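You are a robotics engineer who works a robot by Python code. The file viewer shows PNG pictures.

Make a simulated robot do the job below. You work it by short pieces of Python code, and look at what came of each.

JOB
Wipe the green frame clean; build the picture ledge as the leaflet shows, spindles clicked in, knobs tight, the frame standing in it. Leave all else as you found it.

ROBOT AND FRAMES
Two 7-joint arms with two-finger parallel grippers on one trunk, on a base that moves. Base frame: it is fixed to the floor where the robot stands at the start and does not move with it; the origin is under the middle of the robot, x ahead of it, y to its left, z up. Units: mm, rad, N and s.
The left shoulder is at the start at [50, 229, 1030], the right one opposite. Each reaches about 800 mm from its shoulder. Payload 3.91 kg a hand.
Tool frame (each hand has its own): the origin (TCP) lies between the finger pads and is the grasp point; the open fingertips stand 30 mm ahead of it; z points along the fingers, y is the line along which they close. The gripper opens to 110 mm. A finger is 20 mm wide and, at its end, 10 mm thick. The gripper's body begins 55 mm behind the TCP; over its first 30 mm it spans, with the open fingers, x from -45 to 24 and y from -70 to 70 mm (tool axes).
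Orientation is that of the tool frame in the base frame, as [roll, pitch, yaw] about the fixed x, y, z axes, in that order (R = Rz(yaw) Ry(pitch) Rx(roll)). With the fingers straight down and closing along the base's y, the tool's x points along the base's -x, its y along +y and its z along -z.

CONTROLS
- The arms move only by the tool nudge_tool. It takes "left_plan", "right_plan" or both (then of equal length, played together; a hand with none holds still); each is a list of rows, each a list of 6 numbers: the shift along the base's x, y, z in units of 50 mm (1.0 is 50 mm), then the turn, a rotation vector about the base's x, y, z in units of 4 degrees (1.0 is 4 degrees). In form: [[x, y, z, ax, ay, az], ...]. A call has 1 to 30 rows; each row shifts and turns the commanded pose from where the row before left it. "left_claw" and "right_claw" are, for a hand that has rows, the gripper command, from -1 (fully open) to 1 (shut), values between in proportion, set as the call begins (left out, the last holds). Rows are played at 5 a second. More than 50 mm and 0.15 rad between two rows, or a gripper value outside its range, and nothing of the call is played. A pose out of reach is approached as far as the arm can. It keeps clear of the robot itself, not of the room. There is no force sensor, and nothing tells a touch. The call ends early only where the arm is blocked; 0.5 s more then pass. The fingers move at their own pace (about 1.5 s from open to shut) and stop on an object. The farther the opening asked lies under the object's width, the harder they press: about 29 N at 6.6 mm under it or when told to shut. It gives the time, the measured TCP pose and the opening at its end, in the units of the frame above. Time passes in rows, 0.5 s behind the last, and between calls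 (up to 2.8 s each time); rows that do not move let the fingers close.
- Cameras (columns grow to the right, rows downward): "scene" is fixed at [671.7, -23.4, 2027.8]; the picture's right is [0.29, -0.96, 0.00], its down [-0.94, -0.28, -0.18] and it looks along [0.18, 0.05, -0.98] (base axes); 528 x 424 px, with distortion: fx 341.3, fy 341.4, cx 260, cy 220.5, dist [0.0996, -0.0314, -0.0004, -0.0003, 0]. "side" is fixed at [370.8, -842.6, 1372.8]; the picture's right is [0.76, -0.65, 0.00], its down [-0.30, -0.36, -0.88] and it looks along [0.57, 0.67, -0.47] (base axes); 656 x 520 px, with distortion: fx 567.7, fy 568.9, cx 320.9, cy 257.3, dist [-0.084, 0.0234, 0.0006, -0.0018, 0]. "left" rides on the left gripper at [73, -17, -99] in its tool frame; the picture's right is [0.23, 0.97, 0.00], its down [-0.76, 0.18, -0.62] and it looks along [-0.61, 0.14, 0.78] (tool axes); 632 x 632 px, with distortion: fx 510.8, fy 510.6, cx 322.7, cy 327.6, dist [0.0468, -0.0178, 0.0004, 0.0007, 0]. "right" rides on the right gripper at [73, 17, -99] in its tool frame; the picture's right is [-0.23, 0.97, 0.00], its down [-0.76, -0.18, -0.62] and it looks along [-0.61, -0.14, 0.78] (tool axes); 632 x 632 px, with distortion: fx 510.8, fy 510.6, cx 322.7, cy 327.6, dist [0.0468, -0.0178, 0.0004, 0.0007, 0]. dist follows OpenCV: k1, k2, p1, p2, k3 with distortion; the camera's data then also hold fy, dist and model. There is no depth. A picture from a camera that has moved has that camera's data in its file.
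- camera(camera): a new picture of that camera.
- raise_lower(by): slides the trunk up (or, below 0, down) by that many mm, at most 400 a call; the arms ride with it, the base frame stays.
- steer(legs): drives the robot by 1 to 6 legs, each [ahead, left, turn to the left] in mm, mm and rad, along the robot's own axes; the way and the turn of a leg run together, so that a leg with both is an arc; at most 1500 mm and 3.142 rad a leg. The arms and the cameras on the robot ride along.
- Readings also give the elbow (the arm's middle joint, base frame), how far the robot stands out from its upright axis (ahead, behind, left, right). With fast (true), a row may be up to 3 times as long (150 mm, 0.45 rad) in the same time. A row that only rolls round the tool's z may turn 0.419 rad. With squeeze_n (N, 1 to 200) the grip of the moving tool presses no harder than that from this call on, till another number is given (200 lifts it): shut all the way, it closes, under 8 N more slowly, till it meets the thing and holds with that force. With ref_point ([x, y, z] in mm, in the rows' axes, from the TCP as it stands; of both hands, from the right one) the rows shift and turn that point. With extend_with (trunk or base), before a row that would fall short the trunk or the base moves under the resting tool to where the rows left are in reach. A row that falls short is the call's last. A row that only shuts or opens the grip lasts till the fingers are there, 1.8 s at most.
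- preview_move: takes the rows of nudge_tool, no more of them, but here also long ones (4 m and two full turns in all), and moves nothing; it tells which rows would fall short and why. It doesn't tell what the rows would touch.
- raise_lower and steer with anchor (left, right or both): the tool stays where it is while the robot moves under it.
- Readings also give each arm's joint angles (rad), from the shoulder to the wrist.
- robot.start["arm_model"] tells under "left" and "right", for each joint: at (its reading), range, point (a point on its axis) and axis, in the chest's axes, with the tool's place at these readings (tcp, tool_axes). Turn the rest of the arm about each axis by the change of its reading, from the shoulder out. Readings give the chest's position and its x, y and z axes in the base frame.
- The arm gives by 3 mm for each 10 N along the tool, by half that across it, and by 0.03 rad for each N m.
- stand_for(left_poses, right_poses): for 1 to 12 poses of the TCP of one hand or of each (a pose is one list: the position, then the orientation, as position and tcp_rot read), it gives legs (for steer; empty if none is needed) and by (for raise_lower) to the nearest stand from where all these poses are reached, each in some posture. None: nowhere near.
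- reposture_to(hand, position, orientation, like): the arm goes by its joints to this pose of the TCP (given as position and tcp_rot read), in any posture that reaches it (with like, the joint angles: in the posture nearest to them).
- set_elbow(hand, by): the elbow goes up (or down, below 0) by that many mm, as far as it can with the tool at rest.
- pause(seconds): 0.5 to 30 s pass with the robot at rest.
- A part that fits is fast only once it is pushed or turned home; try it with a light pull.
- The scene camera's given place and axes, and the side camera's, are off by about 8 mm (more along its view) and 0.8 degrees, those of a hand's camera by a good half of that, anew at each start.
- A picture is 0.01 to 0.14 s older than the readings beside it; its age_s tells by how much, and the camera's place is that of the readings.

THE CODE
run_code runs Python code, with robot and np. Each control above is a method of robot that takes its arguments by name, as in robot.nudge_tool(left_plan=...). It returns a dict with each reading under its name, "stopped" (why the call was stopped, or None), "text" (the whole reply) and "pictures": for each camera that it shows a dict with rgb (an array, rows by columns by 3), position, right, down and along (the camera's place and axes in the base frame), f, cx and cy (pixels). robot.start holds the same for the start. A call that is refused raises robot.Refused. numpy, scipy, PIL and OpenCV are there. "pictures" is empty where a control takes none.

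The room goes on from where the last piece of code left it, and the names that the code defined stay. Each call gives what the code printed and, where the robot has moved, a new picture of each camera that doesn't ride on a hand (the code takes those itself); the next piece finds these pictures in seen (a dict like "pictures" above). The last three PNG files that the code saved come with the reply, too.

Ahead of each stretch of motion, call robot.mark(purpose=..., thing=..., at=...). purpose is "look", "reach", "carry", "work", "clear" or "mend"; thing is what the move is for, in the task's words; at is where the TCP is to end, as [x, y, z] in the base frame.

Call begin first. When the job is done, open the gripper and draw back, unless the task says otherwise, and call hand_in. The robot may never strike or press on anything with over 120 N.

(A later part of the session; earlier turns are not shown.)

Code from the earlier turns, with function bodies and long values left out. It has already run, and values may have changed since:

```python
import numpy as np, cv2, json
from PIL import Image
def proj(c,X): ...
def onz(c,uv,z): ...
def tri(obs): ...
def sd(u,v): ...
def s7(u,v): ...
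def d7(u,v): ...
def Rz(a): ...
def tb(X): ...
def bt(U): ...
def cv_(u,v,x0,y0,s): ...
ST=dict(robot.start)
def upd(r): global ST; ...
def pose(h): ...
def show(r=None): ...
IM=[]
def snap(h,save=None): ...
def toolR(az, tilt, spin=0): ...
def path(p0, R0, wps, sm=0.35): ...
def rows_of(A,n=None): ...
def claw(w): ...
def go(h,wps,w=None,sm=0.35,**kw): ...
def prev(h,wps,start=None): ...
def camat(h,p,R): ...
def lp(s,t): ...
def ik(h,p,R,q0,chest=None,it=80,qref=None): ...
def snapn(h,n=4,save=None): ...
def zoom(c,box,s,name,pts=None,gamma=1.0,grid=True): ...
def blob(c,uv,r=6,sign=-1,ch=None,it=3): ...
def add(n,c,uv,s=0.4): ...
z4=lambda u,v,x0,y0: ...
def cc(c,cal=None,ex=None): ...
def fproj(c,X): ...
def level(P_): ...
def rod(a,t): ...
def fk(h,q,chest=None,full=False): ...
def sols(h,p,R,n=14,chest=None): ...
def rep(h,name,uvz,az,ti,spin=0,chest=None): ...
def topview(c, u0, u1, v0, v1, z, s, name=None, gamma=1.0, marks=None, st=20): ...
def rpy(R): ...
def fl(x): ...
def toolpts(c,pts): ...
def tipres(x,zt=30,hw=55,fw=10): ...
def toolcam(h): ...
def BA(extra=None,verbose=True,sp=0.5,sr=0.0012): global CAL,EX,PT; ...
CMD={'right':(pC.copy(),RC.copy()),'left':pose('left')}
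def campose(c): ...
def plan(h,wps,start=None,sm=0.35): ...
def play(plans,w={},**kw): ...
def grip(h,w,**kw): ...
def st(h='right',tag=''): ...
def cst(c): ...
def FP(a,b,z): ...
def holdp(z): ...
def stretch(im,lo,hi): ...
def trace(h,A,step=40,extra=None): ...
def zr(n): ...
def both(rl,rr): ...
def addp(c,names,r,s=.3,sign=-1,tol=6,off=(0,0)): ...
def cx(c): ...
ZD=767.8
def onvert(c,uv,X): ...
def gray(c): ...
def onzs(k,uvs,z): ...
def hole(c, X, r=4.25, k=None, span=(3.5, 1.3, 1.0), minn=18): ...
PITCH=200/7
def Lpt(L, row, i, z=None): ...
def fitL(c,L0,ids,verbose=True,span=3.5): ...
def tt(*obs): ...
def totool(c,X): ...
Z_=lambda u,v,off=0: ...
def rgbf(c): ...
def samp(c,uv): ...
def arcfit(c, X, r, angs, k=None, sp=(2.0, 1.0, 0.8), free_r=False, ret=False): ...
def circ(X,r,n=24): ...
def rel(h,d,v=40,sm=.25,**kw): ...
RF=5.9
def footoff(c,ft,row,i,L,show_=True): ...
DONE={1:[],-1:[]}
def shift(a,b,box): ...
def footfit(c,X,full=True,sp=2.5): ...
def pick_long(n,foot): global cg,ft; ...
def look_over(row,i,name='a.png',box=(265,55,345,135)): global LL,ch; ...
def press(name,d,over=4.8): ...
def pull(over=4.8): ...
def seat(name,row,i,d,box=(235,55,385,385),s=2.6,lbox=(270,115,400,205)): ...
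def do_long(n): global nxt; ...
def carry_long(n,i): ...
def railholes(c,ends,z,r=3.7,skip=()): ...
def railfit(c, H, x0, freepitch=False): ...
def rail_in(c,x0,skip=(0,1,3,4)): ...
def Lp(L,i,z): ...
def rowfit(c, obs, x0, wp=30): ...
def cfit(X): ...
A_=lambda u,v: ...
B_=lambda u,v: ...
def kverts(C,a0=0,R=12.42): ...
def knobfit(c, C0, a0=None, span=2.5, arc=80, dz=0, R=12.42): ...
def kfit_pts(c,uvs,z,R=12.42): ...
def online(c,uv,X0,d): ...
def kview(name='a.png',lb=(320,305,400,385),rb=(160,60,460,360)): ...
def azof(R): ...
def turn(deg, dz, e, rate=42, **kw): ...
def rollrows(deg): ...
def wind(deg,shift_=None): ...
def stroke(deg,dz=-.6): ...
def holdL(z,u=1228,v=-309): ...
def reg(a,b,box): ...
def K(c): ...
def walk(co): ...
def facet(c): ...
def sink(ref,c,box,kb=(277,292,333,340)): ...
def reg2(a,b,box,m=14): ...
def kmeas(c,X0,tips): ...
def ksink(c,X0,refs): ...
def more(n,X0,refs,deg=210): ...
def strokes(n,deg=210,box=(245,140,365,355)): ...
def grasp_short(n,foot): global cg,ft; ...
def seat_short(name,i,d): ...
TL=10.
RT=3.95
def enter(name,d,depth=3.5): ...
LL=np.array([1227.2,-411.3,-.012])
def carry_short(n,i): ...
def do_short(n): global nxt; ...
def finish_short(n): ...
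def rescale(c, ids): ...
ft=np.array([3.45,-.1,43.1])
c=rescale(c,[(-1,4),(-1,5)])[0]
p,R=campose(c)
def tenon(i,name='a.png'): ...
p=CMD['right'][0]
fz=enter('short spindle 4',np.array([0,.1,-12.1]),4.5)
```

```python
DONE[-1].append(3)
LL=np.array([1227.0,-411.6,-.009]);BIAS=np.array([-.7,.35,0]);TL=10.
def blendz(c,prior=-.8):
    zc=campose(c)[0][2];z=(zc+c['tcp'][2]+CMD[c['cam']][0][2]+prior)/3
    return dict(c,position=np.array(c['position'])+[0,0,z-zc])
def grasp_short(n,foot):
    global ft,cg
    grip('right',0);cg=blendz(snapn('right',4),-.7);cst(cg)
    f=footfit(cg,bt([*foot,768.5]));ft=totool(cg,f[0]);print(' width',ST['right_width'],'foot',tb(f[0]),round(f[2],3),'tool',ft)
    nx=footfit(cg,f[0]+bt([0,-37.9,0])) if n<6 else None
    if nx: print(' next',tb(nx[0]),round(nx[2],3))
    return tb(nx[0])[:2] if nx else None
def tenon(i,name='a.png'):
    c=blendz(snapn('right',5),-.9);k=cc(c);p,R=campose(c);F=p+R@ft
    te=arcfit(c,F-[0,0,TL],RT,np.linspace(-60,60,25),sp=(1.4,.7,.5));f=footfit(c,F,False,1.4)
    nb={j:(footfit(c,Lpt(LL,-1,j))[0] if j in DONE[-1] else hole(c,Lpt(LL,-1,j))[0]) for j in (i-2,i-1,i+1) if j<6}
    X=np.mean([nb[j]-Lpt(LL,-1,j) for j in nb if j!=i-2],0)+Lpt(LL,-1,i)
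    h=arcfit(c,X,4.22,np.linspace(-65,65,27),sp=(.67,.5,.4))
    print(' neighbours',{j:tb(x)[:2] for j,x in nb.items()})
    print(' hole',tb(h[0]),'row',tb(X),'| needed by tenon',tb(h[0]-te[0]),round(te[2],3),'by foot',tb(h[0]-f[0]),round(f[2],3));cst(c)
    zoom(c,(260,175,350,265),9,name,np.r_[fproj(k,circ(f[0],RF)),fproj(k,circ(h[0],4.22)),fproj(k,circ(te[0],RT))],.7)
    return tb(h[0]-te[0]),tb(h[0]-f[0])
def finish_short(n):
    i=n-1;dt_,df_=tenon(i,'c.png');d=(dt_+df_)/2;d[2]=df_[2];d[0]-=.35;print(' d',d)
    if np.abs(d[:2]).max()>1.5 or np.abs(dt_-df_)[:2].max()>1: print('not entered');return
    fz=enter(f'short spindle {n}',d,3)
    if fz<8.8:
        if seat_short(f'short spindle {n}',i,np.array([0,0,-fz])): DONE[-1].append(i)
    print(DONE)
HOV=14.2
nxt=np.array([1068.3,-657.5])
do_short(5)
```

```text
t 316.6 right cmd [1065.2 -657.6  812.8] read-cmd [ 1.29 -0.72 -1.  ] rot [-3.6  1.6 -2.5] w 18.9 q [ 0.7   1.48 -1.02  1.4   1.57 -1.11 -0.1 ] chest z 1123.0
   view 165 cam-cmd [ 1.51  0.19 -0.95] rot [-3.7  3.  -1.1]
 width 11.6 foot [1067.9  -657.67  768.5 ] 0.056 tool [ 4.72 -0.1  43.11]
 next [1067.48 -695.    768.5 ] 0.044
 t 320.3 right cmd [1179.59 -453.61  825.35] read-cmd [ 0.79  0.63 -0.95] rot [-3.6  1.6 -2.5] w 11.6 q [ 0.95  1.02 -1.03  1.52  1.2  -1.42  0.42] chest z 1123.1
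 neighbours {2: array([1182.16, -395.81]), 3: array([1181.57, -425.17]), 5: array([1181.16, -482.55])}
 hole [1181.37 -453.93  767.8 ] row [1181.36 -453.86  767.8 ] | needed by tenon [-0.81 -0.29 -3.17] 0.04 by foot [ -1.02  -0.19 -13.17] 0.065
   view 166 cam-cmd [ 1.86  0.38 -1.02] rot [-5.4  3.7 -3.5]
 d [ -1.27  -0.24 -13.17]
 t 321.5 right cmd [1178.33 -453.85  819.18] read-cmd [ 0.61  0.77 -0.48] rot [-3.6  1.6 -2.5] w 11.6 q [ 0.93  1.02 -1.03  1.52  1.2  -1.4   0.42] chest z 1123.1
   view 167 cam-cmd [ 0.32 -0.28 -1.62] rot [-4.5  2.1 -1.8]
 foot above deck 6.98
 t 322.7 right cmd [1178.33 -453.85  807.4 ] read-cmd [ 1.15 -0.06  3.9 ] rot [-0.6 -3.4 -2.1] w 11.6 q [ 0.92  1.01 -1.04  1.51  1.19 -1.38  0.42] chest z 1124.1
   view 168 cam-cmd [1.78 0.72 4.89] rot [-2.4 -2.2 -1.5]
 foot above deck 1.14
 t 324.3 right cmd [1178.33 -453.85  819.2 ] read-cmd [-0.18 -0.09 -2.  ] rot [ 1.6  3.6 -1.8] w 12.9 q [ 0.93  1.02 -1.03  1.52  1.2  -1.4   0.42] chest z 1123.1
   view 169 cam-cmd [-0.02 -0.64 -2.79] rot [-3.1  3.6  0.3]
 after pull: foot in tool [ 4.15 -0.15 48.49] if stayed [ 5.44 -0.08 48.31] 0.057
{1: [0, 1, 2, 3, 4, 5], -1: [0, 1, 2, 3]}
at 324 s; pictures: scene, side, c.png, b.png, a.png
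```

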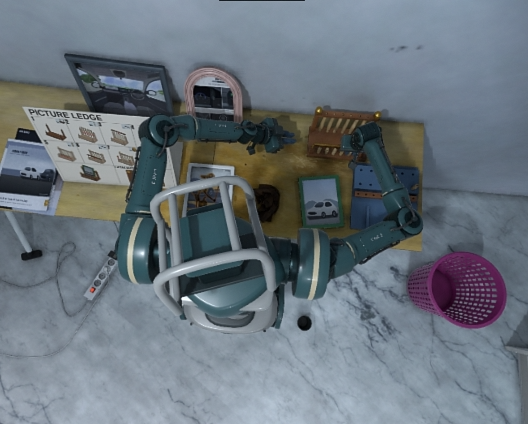

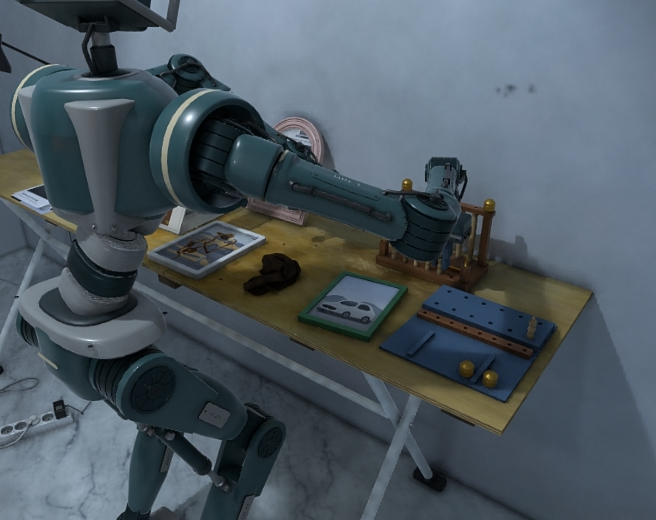

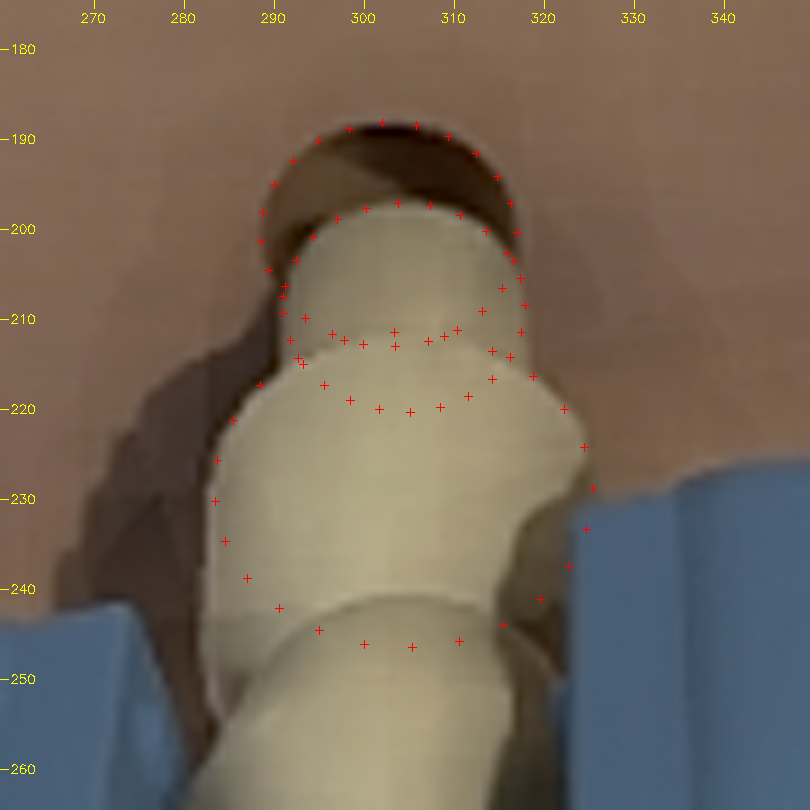

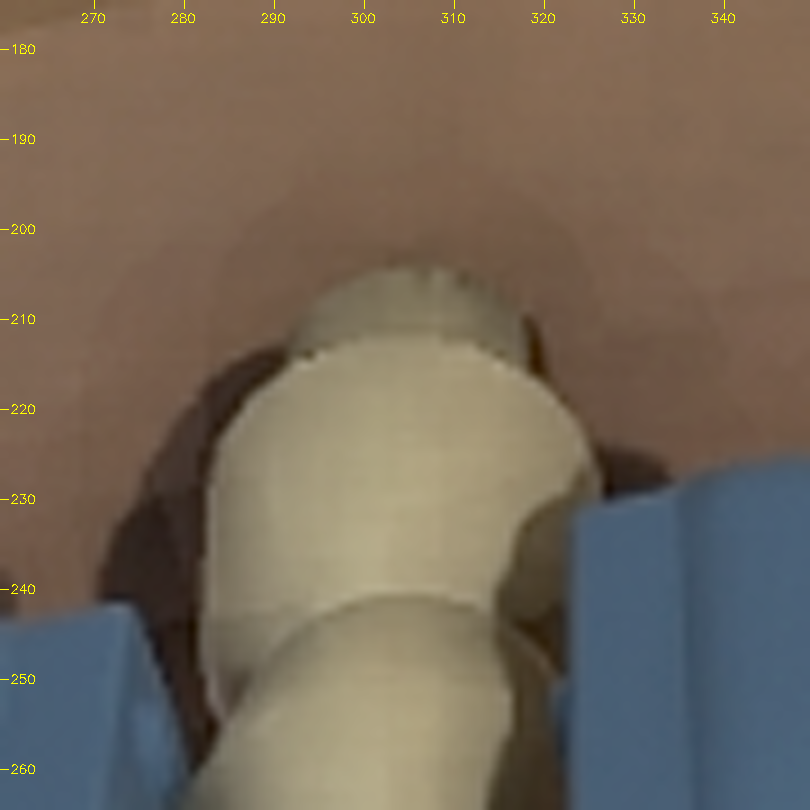

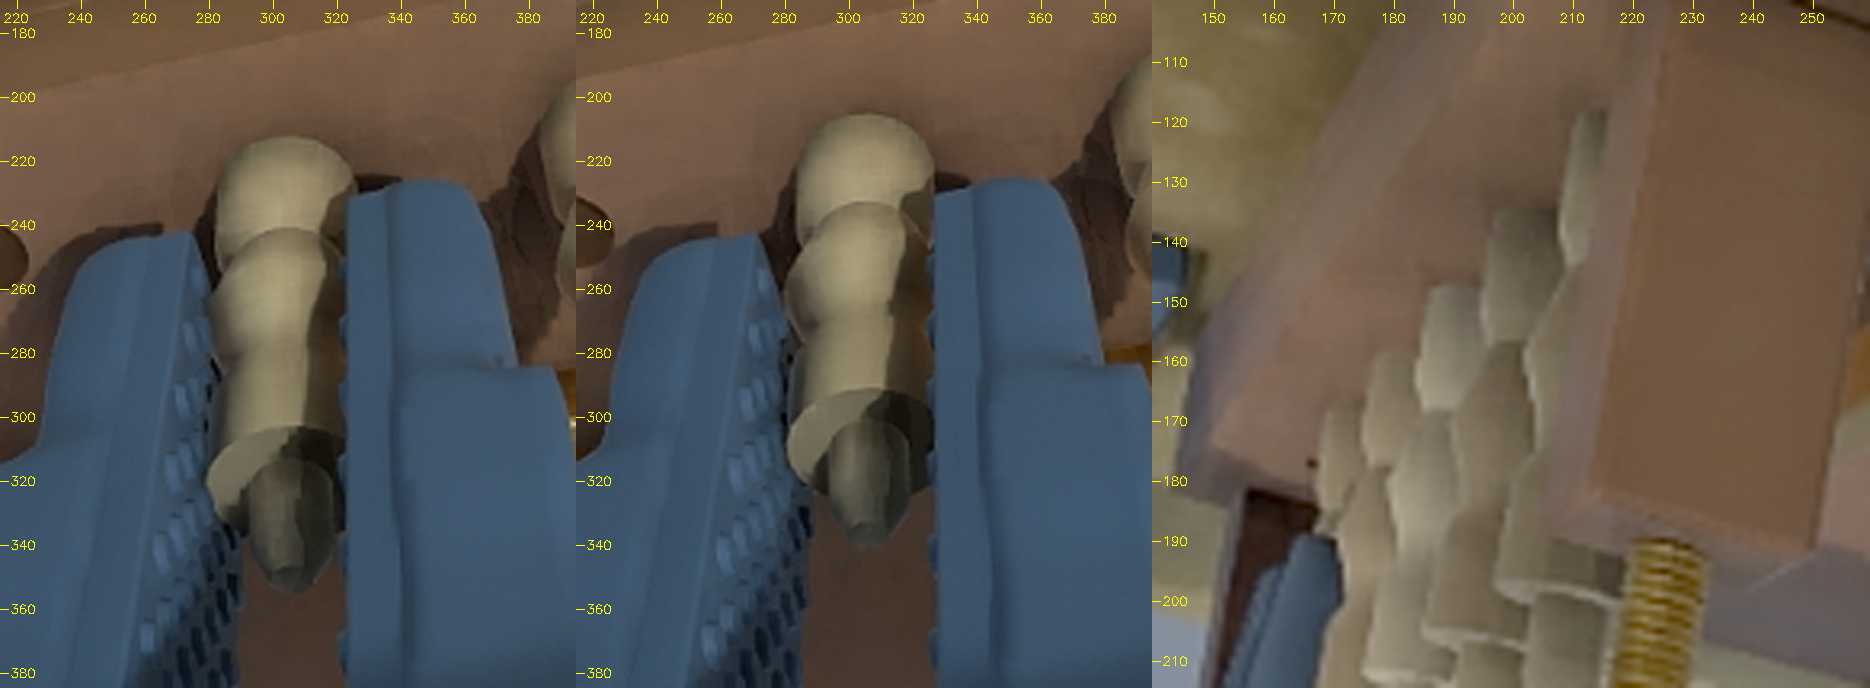

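```python
def flush(c,i):
    nb={j:(footfit(c,Lpt(LL,-1,j))[0] if (j<=i) else hole(c,Lpt(LL,-1,j))[0]) for j in (i-1,i,i+1) if j<6}
    return {j:tb(x)[:2] for j,x in nb.items()},(tb(nb[i]-(nb[i-1]+nb[i+1])/2) if i<5 else None)
for j,i in ((147,1),(148,1),(153,2),(154,2),(162,3),(163,3),(168,4),(169,4)): print(j,flush(IM[j],i))
Image.fromarray(np.hstack([zoom(IM[j],(160,130,220,200),9,None,None,.6) for j in (164,170)])).save('a.png')
Image.fromarray(np.hstack([zoom(IM[j],(170,160,450,360),3.3,None,None,.7) for j in (168,169)])).save('b.png')
```

```text
147 ({0: array([1184.79, -338.33]), 1: array([1183.7 , -368.05]), 2: array([1183.44, -396.79])}, array([-0.42, -0.49,  0.  ]))
148 ({0: array([1182.69, -339.06]), 1: array([1182.47, -367.84]), 2: array([1182.37, -396.74])}, array([-0.06,  0.05,  0.  ]))
153 ({1: array([1183.3 , -367.44]), 2: array([1180.2 , -397.21]), 3: array([1180.01, -425.93])}, array([-1.46, -0.52,  0.  ]))
154 ({1: array([1182.6 , -368.88]), 2: array([1182.43, -397.43]), 3: array([1182.23, -426.23])}, array([0.01, 0.13, 0.  ]))
162 ({2: array([1181.2 , -396.23]), 3: array([1181.1 , -424.71]), 4: array([1180.97, -453.45])}, array([0.01, 0.13, 0.  ]))
163 ({2: array([1179.87, -397.14]), 3: array([1179.74, -425.37]), 4: array([1179.42, -453.8 ])}, array([0.1, 0.1, 0. ]))
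168 ({3: array([1182.49, -424.86]), 4: array([1182.35, -453.49]), 5: array([1182.16, -482.57])}, array([0.02, 0.22, 0.  ]))
169 ({3: array([1180.74, -426.37]), 4: array([1180.77, -454.79]), 5: array([1180.6 , -483.57])}, array([0.09, 0.18, 0.  ]))
at 324 s; pictures: a.png, b.png
```

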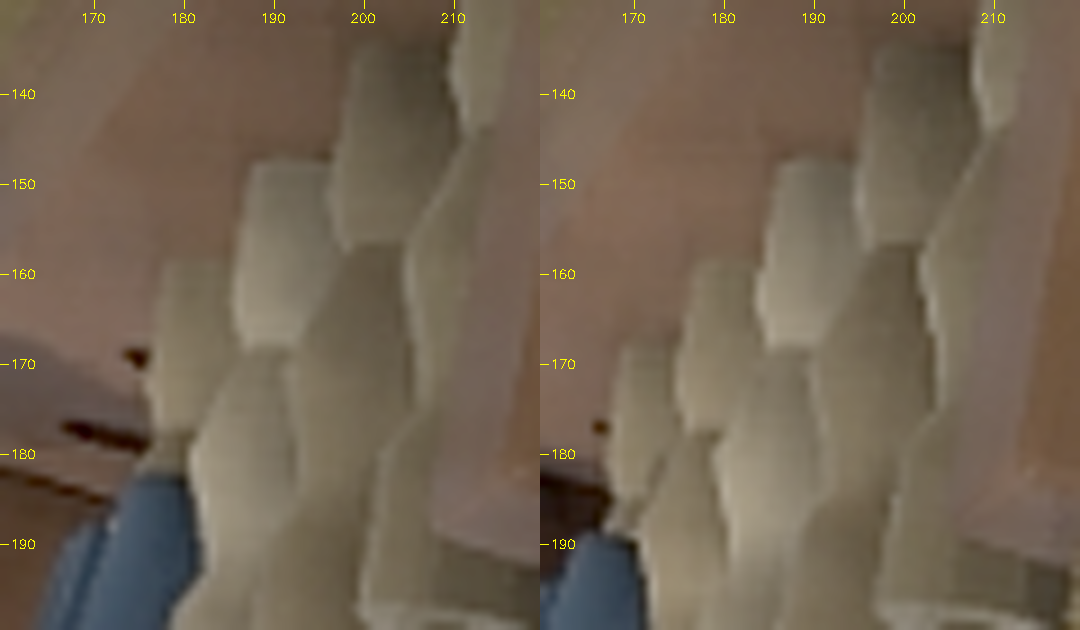

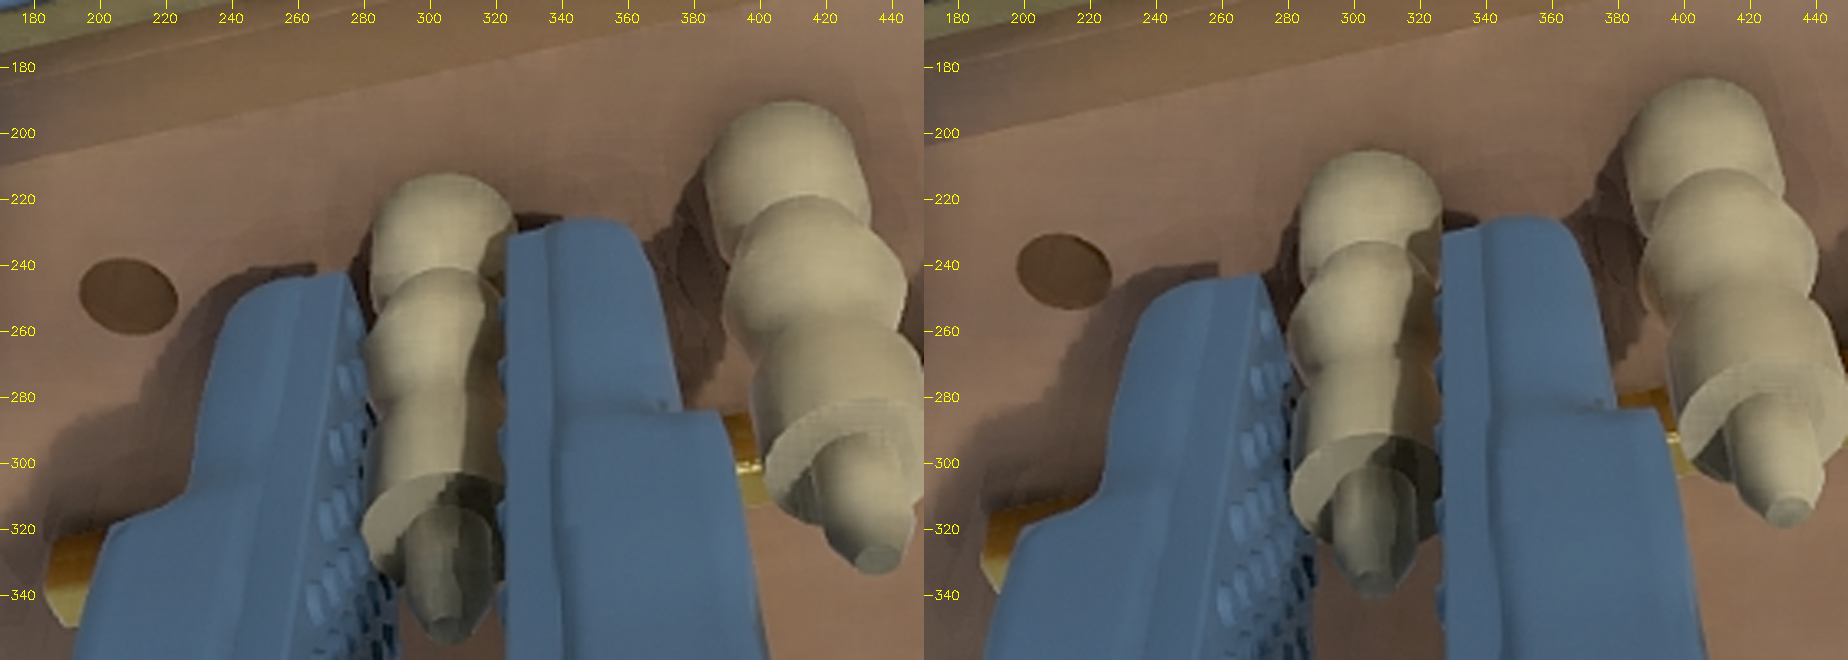

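```python
DONE[-1].append(4)
LL=np.array([1226.4,-411.6,-.009]);BIAS=np.array([-1.1,.2,0])
do_short(6)
```

```text
t 328.1 right cmd [1064.38 -695.1   812.8 ] read-cmd [ 0.83 -1.36 -2.1 ] rot [-0.6 -1.4 -0.1] w 19.0 q [ 0.7   1.45 -1.    1.24  1.62 -1.13 -0.26] chest z 1124.1
   view 171 cam-cmd [ 1.18 -0.91 -1.84] rot [-3.7  2.8 -0.2]
 width 11.2 foot [1067.68 -696.36  768.5 ] 0.071 tool [ 3.69 -0.2  42.35]
 t 331.8 right cmd [1177.42 -482.22  824.46] read-cmd [ 1.32  1.61 -1.86] rot [-0.6 -1.4 -0.1] w 11.1 q [ 0.94  1.06 -1.04  1.48  1.24 -1.38  0.35] chest z 1123.4
 neighbours {3: array([1182.62, -425.33]), 4: array([1181.98, -454.81])}
 hole [1181.9  -483.79  767.8 ] row [1181.72 -483.38  767.8 ] | needed by tenon [ 0.75 -1.16 -2.48] 0.04 by foot [  0.51  -1.11 -12.48] 0.058
   view 172 cam-cmd [ 1.92 -0.03 -1.72] rot [-3.1  0.7  1.1]
 d [  0.28  -1.14 -12.48]
 t 332.8 right cmd [1177.7  -483.36  818.97] read-cmd [ 0.68  0.06 -0.67] rot [-0.6  0.6 -0.1] w 11.1 q [ 0.94  1.06 -1.04  1.47  1.23 -1.37  0.34] chest z 1123.4
   view 173 cam-cmd [-0.61  0.25 -1.15] rot [-3.8  3.5  0.2]
 foot above deck 7.80
 t 334.1 right cmd [1177.7  -483.36  806.38] read-cmd [0.98 0.51 5.52] rot [-0.6 -2.4 -0.1] w 11.1 q [ 0.92  1.05 -1.04  1.46  1.23 -1.35  0.34] chest z 1123.1
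   view 174 cam-cmd [-0.95  0.39  4.29] rot [-2.3 -0.8  1. ]
 foot above deck 0.41
 t 336.0 right cmd [1177.7  -483.36  818.68] read-cmd [ 0.82  0.23 -1.98] rot [ 5.5 -1.4  2.8] w 13.0 q [ 0.93  1.06 -1.04  1.47  1.24 -1.37  0.34] chest z 1123.7
   view 175 cam-cmd [ 0.77 -0.35 -1.38] rot [0.8 2.8 1.2]
 after pull: foot in tool [ 4.47 -0.34 49.36] if stayed [ 4.65 -0.21 49.33] 0.049
{1: [0, 1, 2, 3, 4, 5], -1: [0, 1, 2, 3, 4, 5]}
at 336 s; pictures: scene, side, c.png, b.png, a.png
```

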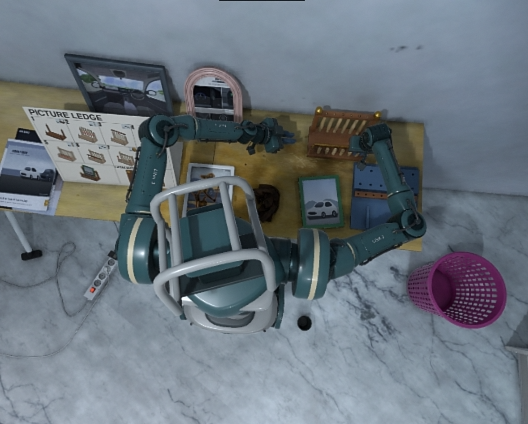

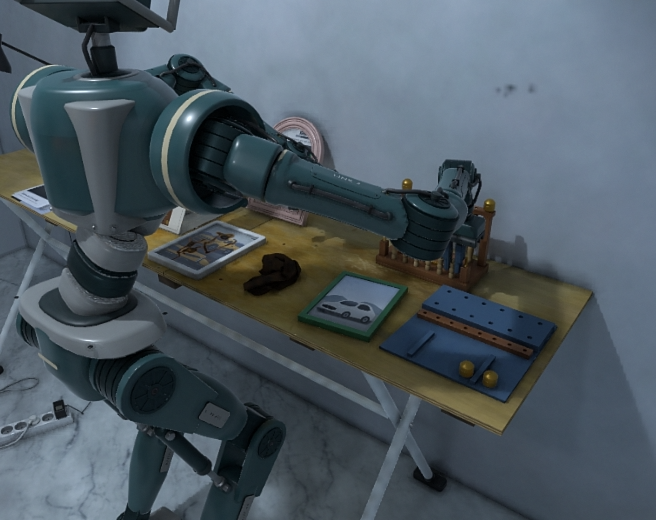

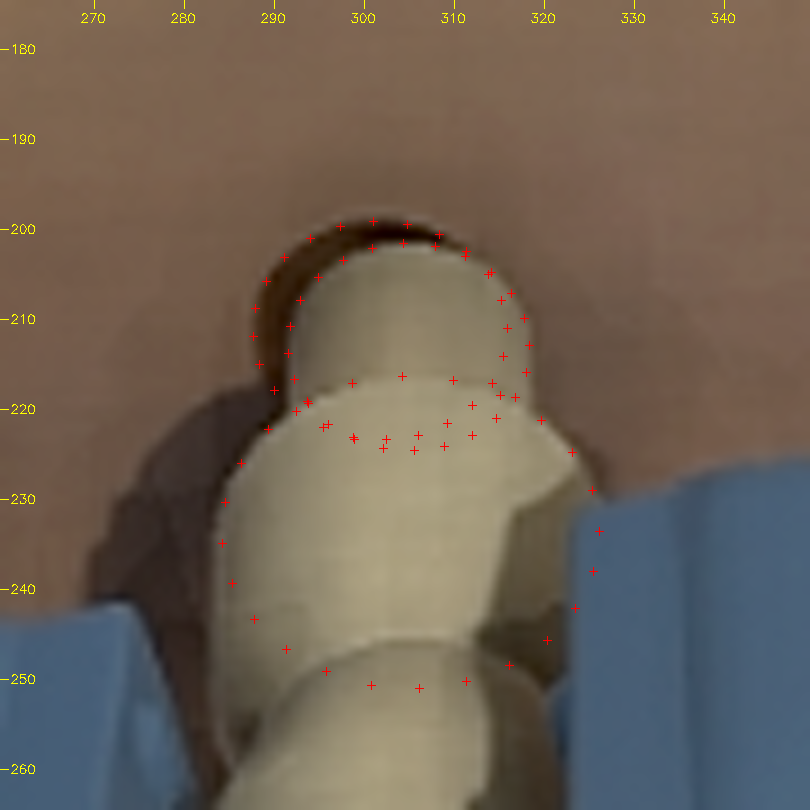

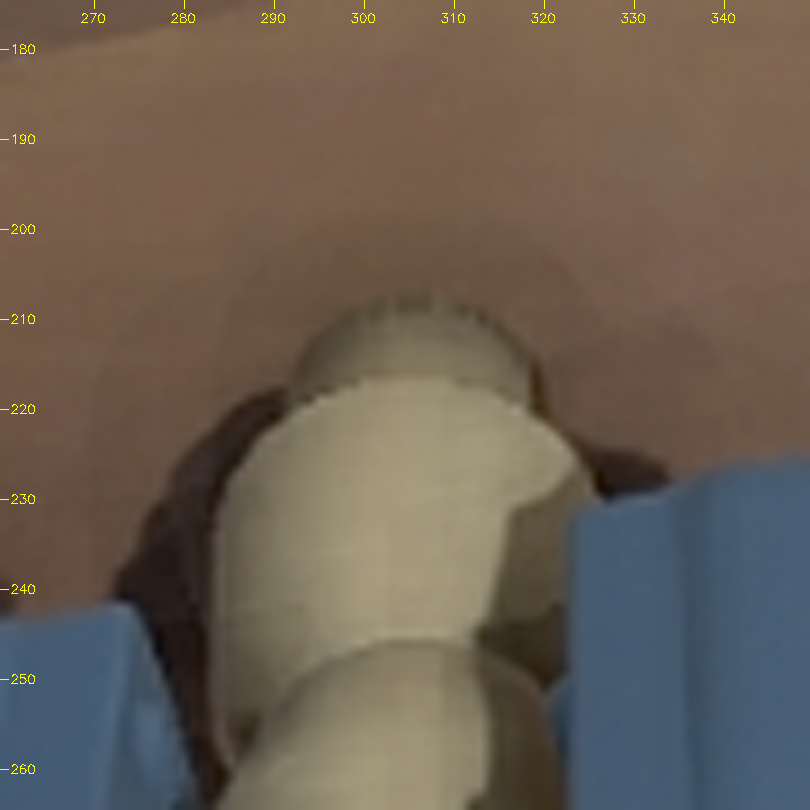

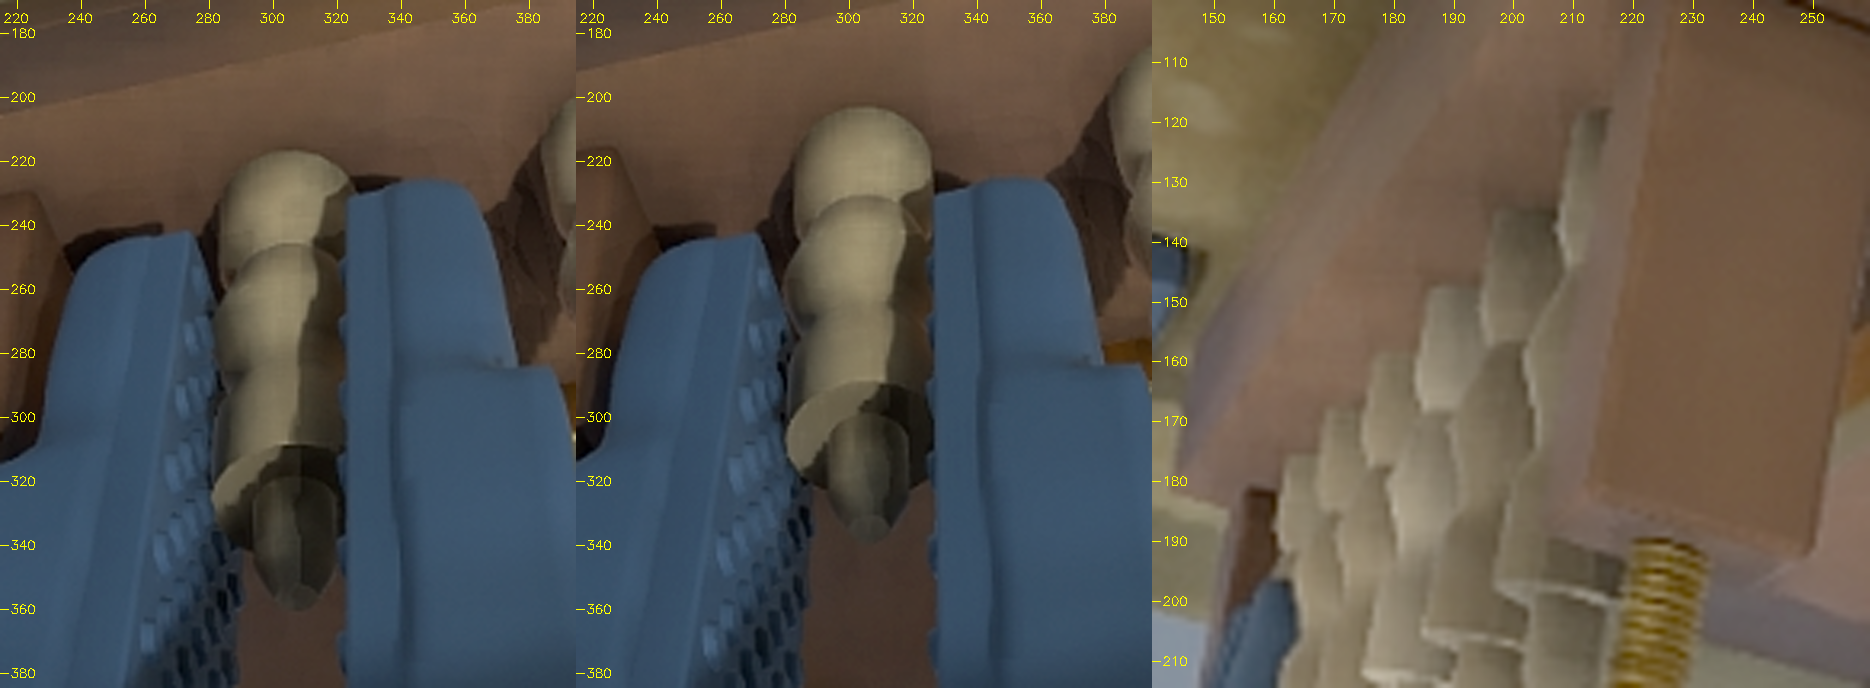

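```python
k=cc(IM[133])
print('rail far edge',tb(onzs(k,[(332,75),(150,118),(0,154)],763.8)),'block edge',tb(onzs(k,[(360,109),(150,153),(0,189)],768.5)))
for j in (141,150,156,165,171):
    c=IM[j];k=cc(c);out=[]
    for i in range(8):
        X=bt([1029,-597.9+(3.5-i)*PITCH,763.8]);uv=fproj(k,X)[0]
        if 20<uv[0]<610 and 15<uv[1]<300:
            h=hole(c,X,r=3.75)
            if h and h[2]<.12: out.append((i,tb(h[0])[:2].round(1).tolist()))
    print(j,out)
zoom(IM[156],(0,20,632,260),2.5,'a.png',gamma=.7)
```

```text
rail far edge [[1041.66 -487.98  763.8 ]
 [1040.94 -547.84  763.8 ]
 [1040.94 -601.51  763.8 ]] block edge [[1051.82 -481.38  768.5 ]
 [1049.85 -551.35  768.5 ]
 [1050.32 -606.54  768.5 ]]
141 [(0, [1031.3, -500.4]), (1, [1031.3, -528.9]), (2, [1031.3, -557.5]), (3, [1031.2, -586.0])]
150 [(1, [1032.1, -529.0]), (2, [1032.1, -557.8]), (3, [1032.0, -586.6]), (4, [1031.9, -615.3]), (5, [1031.8, -644.2])]
156 [(3, [1031.3, -585.9]), (4, [1031.2, -614.3]), (5, [1031.1, -642.8]), (6, [1030.9, -671.1])]
165 [(4, [1031.3, -614.2]), (5, [1031.3, -643.0]), (6, [1031.2, -671.7]), (7, [1031.1, -700.4])]
171 [(5, [1031.2, -643.7]), (6, [1031.1, -672.1]), (7, [1031.0, -700.6])]
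at 336 s; pictures: a.png
```

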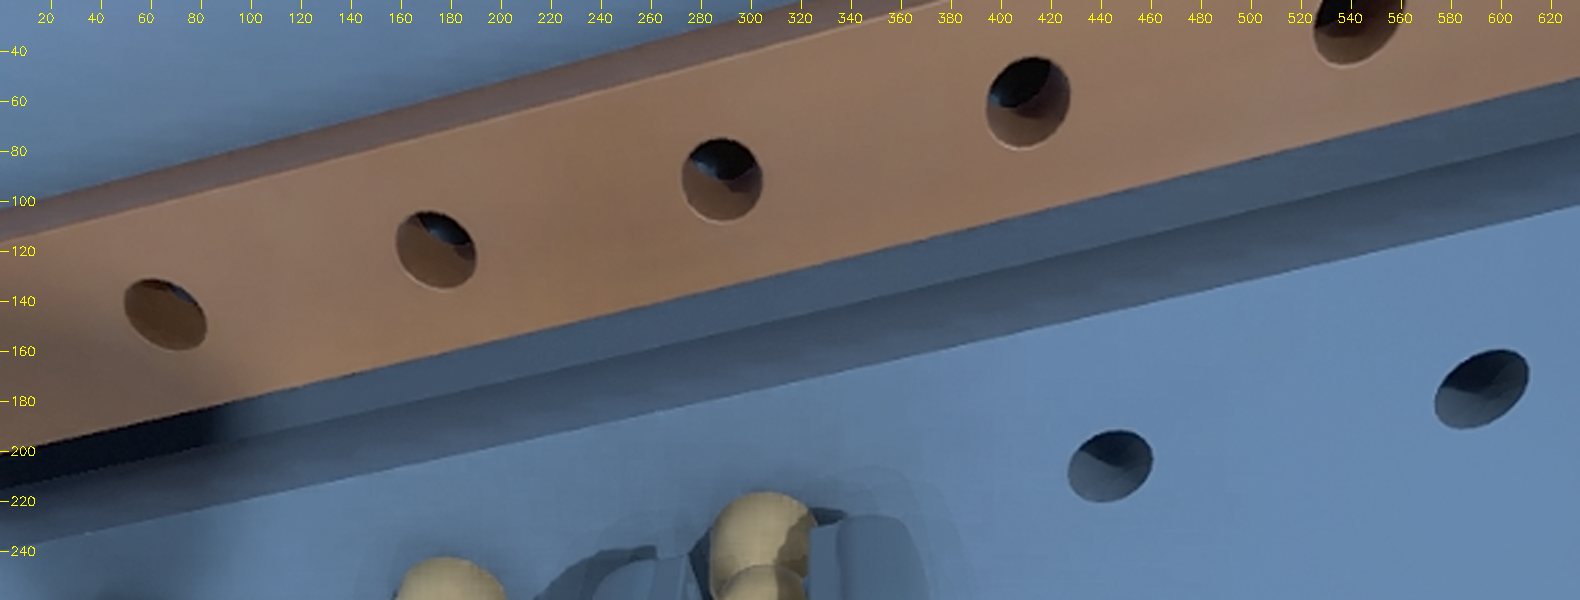

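```python
RR=toolR(-90,0);p=tb(CMD['right'][0])
w=[(bt([p[0],p[1],p[2]+1]),None,5),(bt([p[0]-2,p[1],860]),None,110),(bt([p[0]-45,p[1]-15,868]),toolR(-15,7),180,44),(bt([1020,-595,835]),toolR(-86,0),180,44),(bt([1015,-599.5,806]),RR,90,44),(bt([1015,-599.5,797]),None,35),(bt([1015,-599.5,792.3]),None,15)]
A=plan('right',w,sm=.3);trace('right',A,70);print(robot.preview_move(right_plan=rows_of(A))['text'][:200])
robot.mark(purpose='reach',thing='front rail',at=fl(bt([1015,-599.5,792.3])))
play({'right':rows_of(A)},{'right':19},squeeze_n=200);st()
r0=snapn('right',4,'b.png');cst(r0)
x,H=rail_in(r0,[1029,-599,763.8,0,0],skip=(3,4))
```

```text
[1178. -483.  819.] [ 0.93  1.06 -1.04  1.47  1.23 -1.37  0.34] 0.0 elb [ 863. -564. 1033.] wr [1151. -483. 1007.] cam [1069. -483.  912.]
[1172. -485.  856.] [ 0.98  1.1  -1.01  1.54  1.26 -1.45  0.38] 0.0 elb [ 858. -571. 1046.] wr [1146. -484. 1044.] cam [1063. -482.  950.]
[1110. -518.  861.] [ 0.88  1.31 -0.97  1.71  1.33 -1.44  0.88] 0.0 elb [ 805. -597. 1070.] wr [1092. -511. 1050.] cam [1017. -467.  959.]
[1061. -560.  847.] [ 0.77  1.47 -0.98  1.74  1.42 -1.35  1.31] 0.0 elb [ 764. -608. 1097.] wr [1054. -554. 1037.] cam [1010. -474.  951.]
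[1019. -596.  826.] [ 0.68  1.59 -1.04  1.71  1.54 -1.21  1.65] 0.0 elb [ 738. -612. 1122.] wr [1019. -596. 1016.] cam [1014. -501.  934.]
[1015. -599.  794.] [ 0.64  1.56 -1.08  1.67  1.51 -1.13  1.69] 0.0 elb [ 743. -611. 1112.] wr [1015. -599.  984.] cam [1015. -504.  902.]
[1015. -599.  792.] [ 0.64  1.56 -1.08  1.67  1.51 -1.13  1.69] 0.0 elb [ 744. -611. 1112.] wr [1015. -599.  982.] cam [1015. -504.  900.]
every row is in reach
Traceback (most recent call last):
  File "code126", line 5, in <module>
    play({'right':rows_of(A)},{'right':19},squeeze_n=200);st()
    ~~~~^^^^^^^^^^^^^^^^^^^^^^^^^^^^^^^^^^^^^^^^^^^^^^^^^
  File "code22", line 16, in play
    r=upd(robot.nudge_tool(**a,**kw)); LOG.append((a,r['text']))
          ~~~~~~~~~~~~~~~~^^^^^^^^^^
Refused: row 7 steps farther than a row can; nothing moved
at 336 s; pictures: scene, side
```

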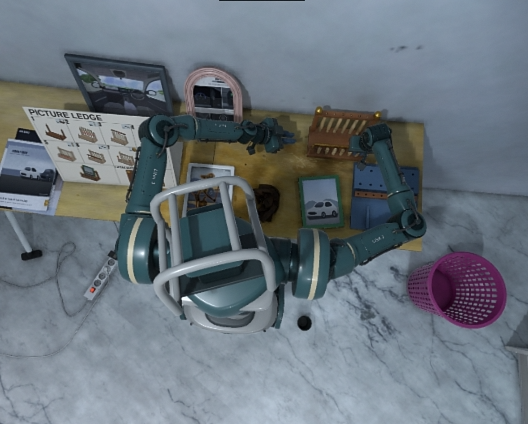

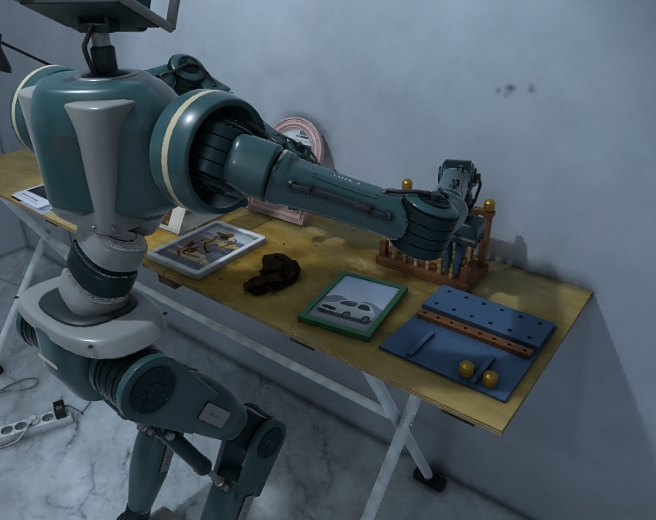

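```python
w=[tuple(x[:3])+((41,) if len(x)>3 else ()) for x in w]
robot.mark(purpose='reach',thing='front rail',at=fl(bt([1015,-599.5,792.3])))
go('right',w,w=19,sm=.3,squeeze_n=200);st()
r0=snapn('right',4,'b.png');cst(r0)
x,H=rail_in(r0,[1029,-599,763.8,0,0],skip=(3,4))
```

```text
t 340.2 right cmd [1015.  -599.5  792.3] read-cmd [ 0.16 -0.06  3.4 ] rot [-0.  -4.6 -3.4] w 18.5 q [ 0.61  1.56 -1.05  1.67  1.52 -1.13  1.69] chest z 1123.0
   view 177 cam-cmd [-0.16  0.23  4.32] rot [ 0.7 -1.5 -2. ]
 rail [1029.84 -599.73  763.92] yaw -0.0036 pitch 0.0000 rms 0.00 [2]
at 340 s; pictures: scene, side, b.png
```

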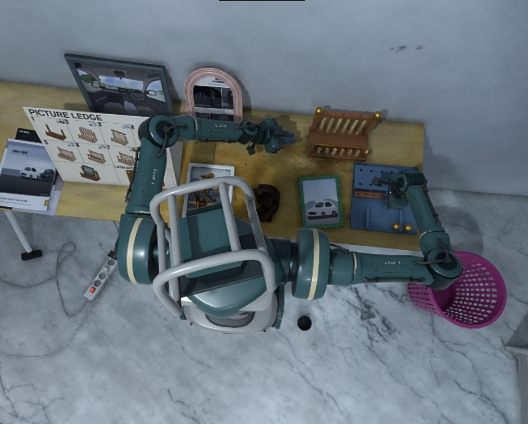

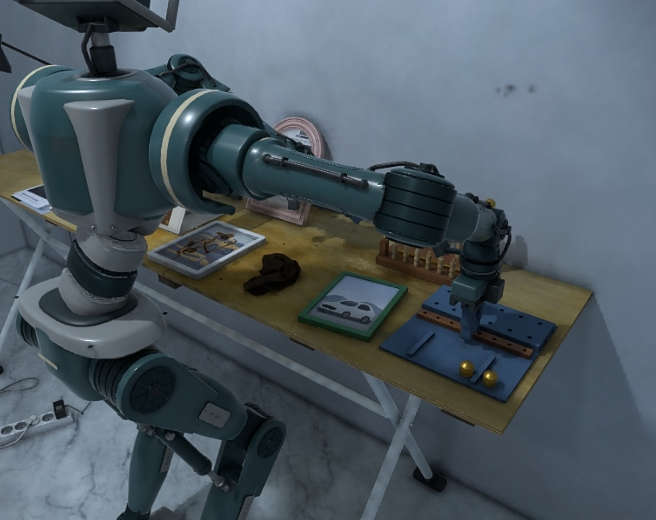

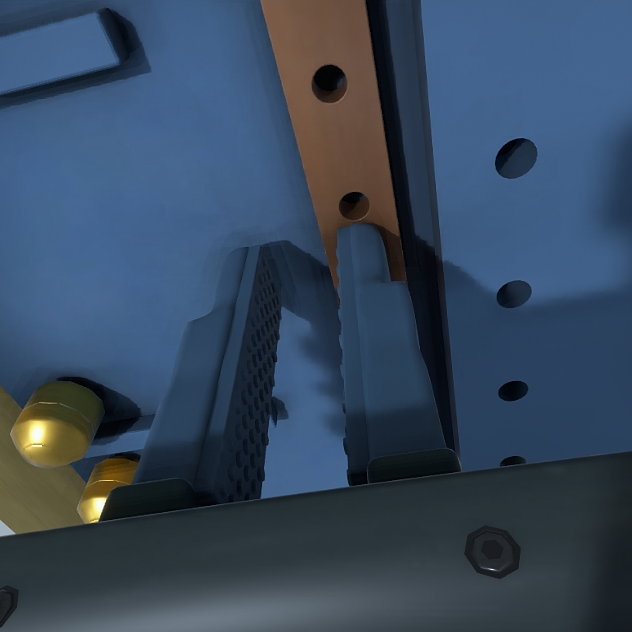

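```python
robot.mark(purpose='work',thing='front rail (draw it clear of the tray block)',at=fl(bt([1001.5,-599.5,800])))
go('right',[(bt([1014,-599.5,793.8]),None,10),(bt([1001.5,-599.5,793.8]),None,22),(bt([1001.5,-599.5,801]),None,25)],sm=.15);st()
r1=snapn('right',4,'b.png');cst(r1)
x,H=rail_in(r1,[1017,-599.7,763.8,0,0],skip=())
for c in (r0,r1): print([tb(hole(c,onz(cc(c),uv,768.5))[0]) for uv in ([(516,158),(514,293)] if c is r0 else [(561,140),(548,275)])])
```

```text
t 341.7 right cmd [1001.5 -599.5  801. ] read-cmd [-0.98  1.75 -0.9 ] rot [ 1.   0.6 -2.4] w 19.1 q [ 0.59  1.61 -1.06  1.72  1.54 -1.1   1.7 ] chest z 1123.9
   view 178 cam-cmd [-0.6   0.85 -0.88] rot [ 0.2  2.4 -2.2]
Traceback (most recent call last):
  File "code58", line 15, in railfit
    s=least_squares(lambda x:np.r_[(fproj(cc(c),pts(x,js))-uv).ravel(),(x[4]-x0[4])*(20 if freepitch else 2000)],x0,x_scale=[1,1,1,.01,.01],loss='soft_l1',f_scale=.3)
  File "code58", line 15, in <lambda>
    s=least_squares(lambda x:np.r_[(fproj(cc(c),pts(x,js))-uv).ravel(),(x[4]-x0[4])*(20 if freepitch else 2000)],x0,x_scale=[1,1,1,.01,.01],loss='soft_l1',f_scale=.3)
                                                ~~~^^^^^^
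  File "code58", line 13, in pts
    def pts(x,js): return bt(np.array([x[:3]+(3.5-j)*PITCH*np.array([-np.sin(x[3]),np.cos(x[3]),x[4]]) for j in js]))
                          ~~^^^^^^^^^^^^^^^^^^^^^^^^^^^^^^^^^^^^^^^^^^^^^^^^^^^^^^^^^^^^^^^^^^^^^^^^^^^^^^^^^^^^^^^^^
  File "code5", line 6, in bt
    def bt(U): return np.array(U,float)@T.T
                      ~~~~~~~~~~~~~~~~~^~~~
ValueError: matmul: Input operand 1 has a mismatch in its core dimension 0, with gufunc signature (n?,k),(k,m?)->(n?,m?) (size 3 is different from 0)
at 342 s; pictures: scene, side, b.png
```

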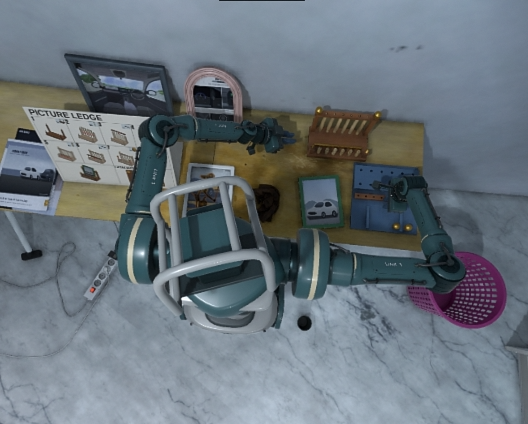

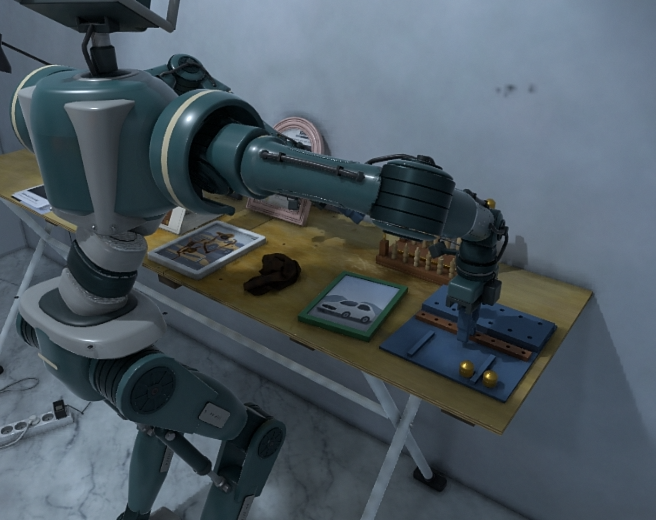

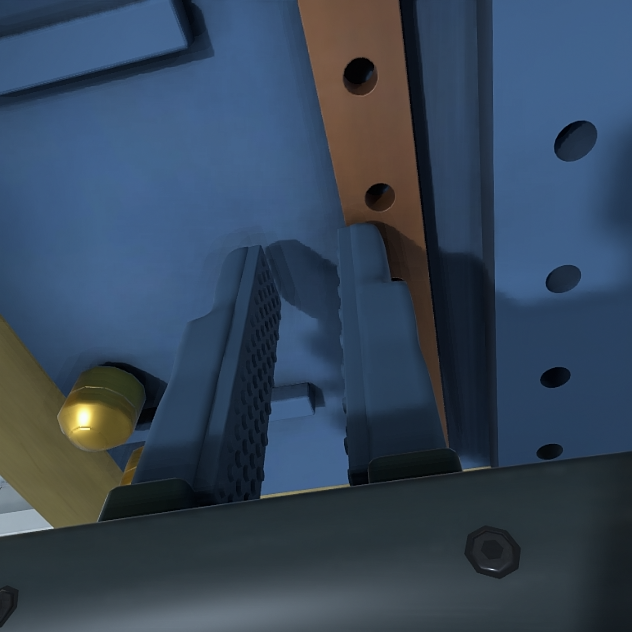

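```python
k=cc(r1);print([tb(hole(r1,onz(k,uv,763.8),r=3.75)[0]) for uv in [(360,76),(380,197)]])
print('rail far edge',tb(onzs(k,[(399,5),(416,150),(431,290),(448,440)],763.8)))
print('block edge',tb(onzs(k,[(492,5),(494,150),(495.5,290),(497,440)],768.5)))
print([tb(hole(r0,onz(cc(r0),uv,768.5))[0]) for uv in [(516,158),(514,293)]],[tb(hole(r1,onz(k,uv,768.5))[0]) for uv in [(575,141),(563,278)]])
zoom(r1,(280,0,600,480),2,'a.png',gamma=.6)
```

```text
[array([1022.71, -557.16,  763.8 ]), array([1022.53, -585.8 ,  763.8 ])]
rail far edge [[1032.82 -546.06  763.8 ]
 [1032.95 -576.04  763.8 ]
 [1032.56 -617.51  763.8 ]
 [1031.94 -686.13  763.8 ]]
block edge [[1049.96 -549.65  768.5 ]
 [1049.9  -578.43  768.5 ]
 [1049.49 -618.21  768.5 ]
 [1048.37 -683.89  768.5 ]]
[array([1067.8 , -580.75,  768.5 ]), array([1067.42, -618.78,  768.5 ])] [array([1067.64, -580.68,  768.5 ]), array([1067.21, -618.6 ,  768.5 ])]
at 342 s; pictures: a.png
```

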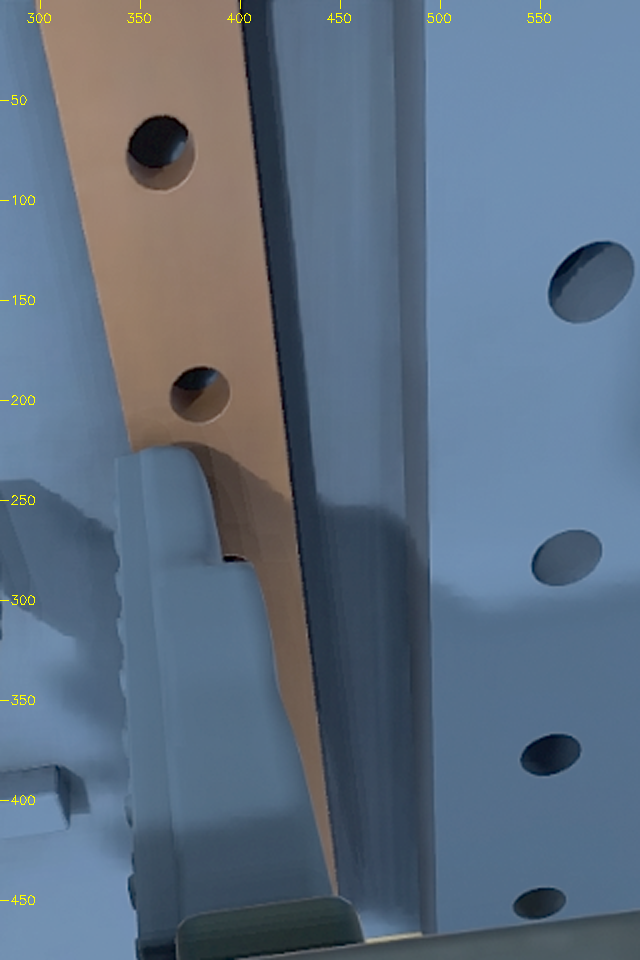

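```python
RR=toolR(-90.4,0);g=bt([1022.6,-600.5,788.6])
robot.mark(purpose='reach',thing='front rail',at=fl(g))
go('right',[(bt([1016,-600.2,805]),RR,45),(bt([1022.6,-600.5,803]),None,35),(g,None,30)],w=27,sm=.2);st()
grip('right',0);st()
r2=snapn('right',5,'b.png');cst(r2)
x,H=rail_in(blendz(r2),[1022.5,-600.1,763.8,-.007,0],skip=(4,));print(H)
```

```text
t 343.4 right cmd [1022.6 -600.5  788.6] read-cmd [ 0.69  0.27 -0.4 ] rot [ 2.   1.6 -3.4] w 26.8 q [ 0.61  1.52 -1.03  1.63  1.5  -1.15  1.69] chest z 1123.9
 t 343.9 right cmd [1022.6 -600.5  788.6] read-cmd [-0.44  0.71 -1.3 ] rot [ 2.  -0.6 -3.4] w 19.2 q [ 0.6   1.52 -1.03  1.63  1.5  -1.15  1.69] chest z 1123.9
   view 179 cam-cmd [-0.54  0.52 -1.2 ] rot [ 2.4  4.  -3.4]
 rail [1021.51 -599.88  763.8 ] yaw -0.0067 pitch -0.0009 rms 0.07 [2, 3, 5]
{2: (array([254.89, 110.94]), np.float64(3.7755007641656038), 0.02230270023667824), 3: (array([291.53, 233.16]), np.float64(3.7543057063608205), 0.027356290453981025), 5: (array([340.82, 395.66]), np.float64(3.8527492099710146), 0.06597710861989947)}
at 344 s; pictures: scene, side, b.png
```

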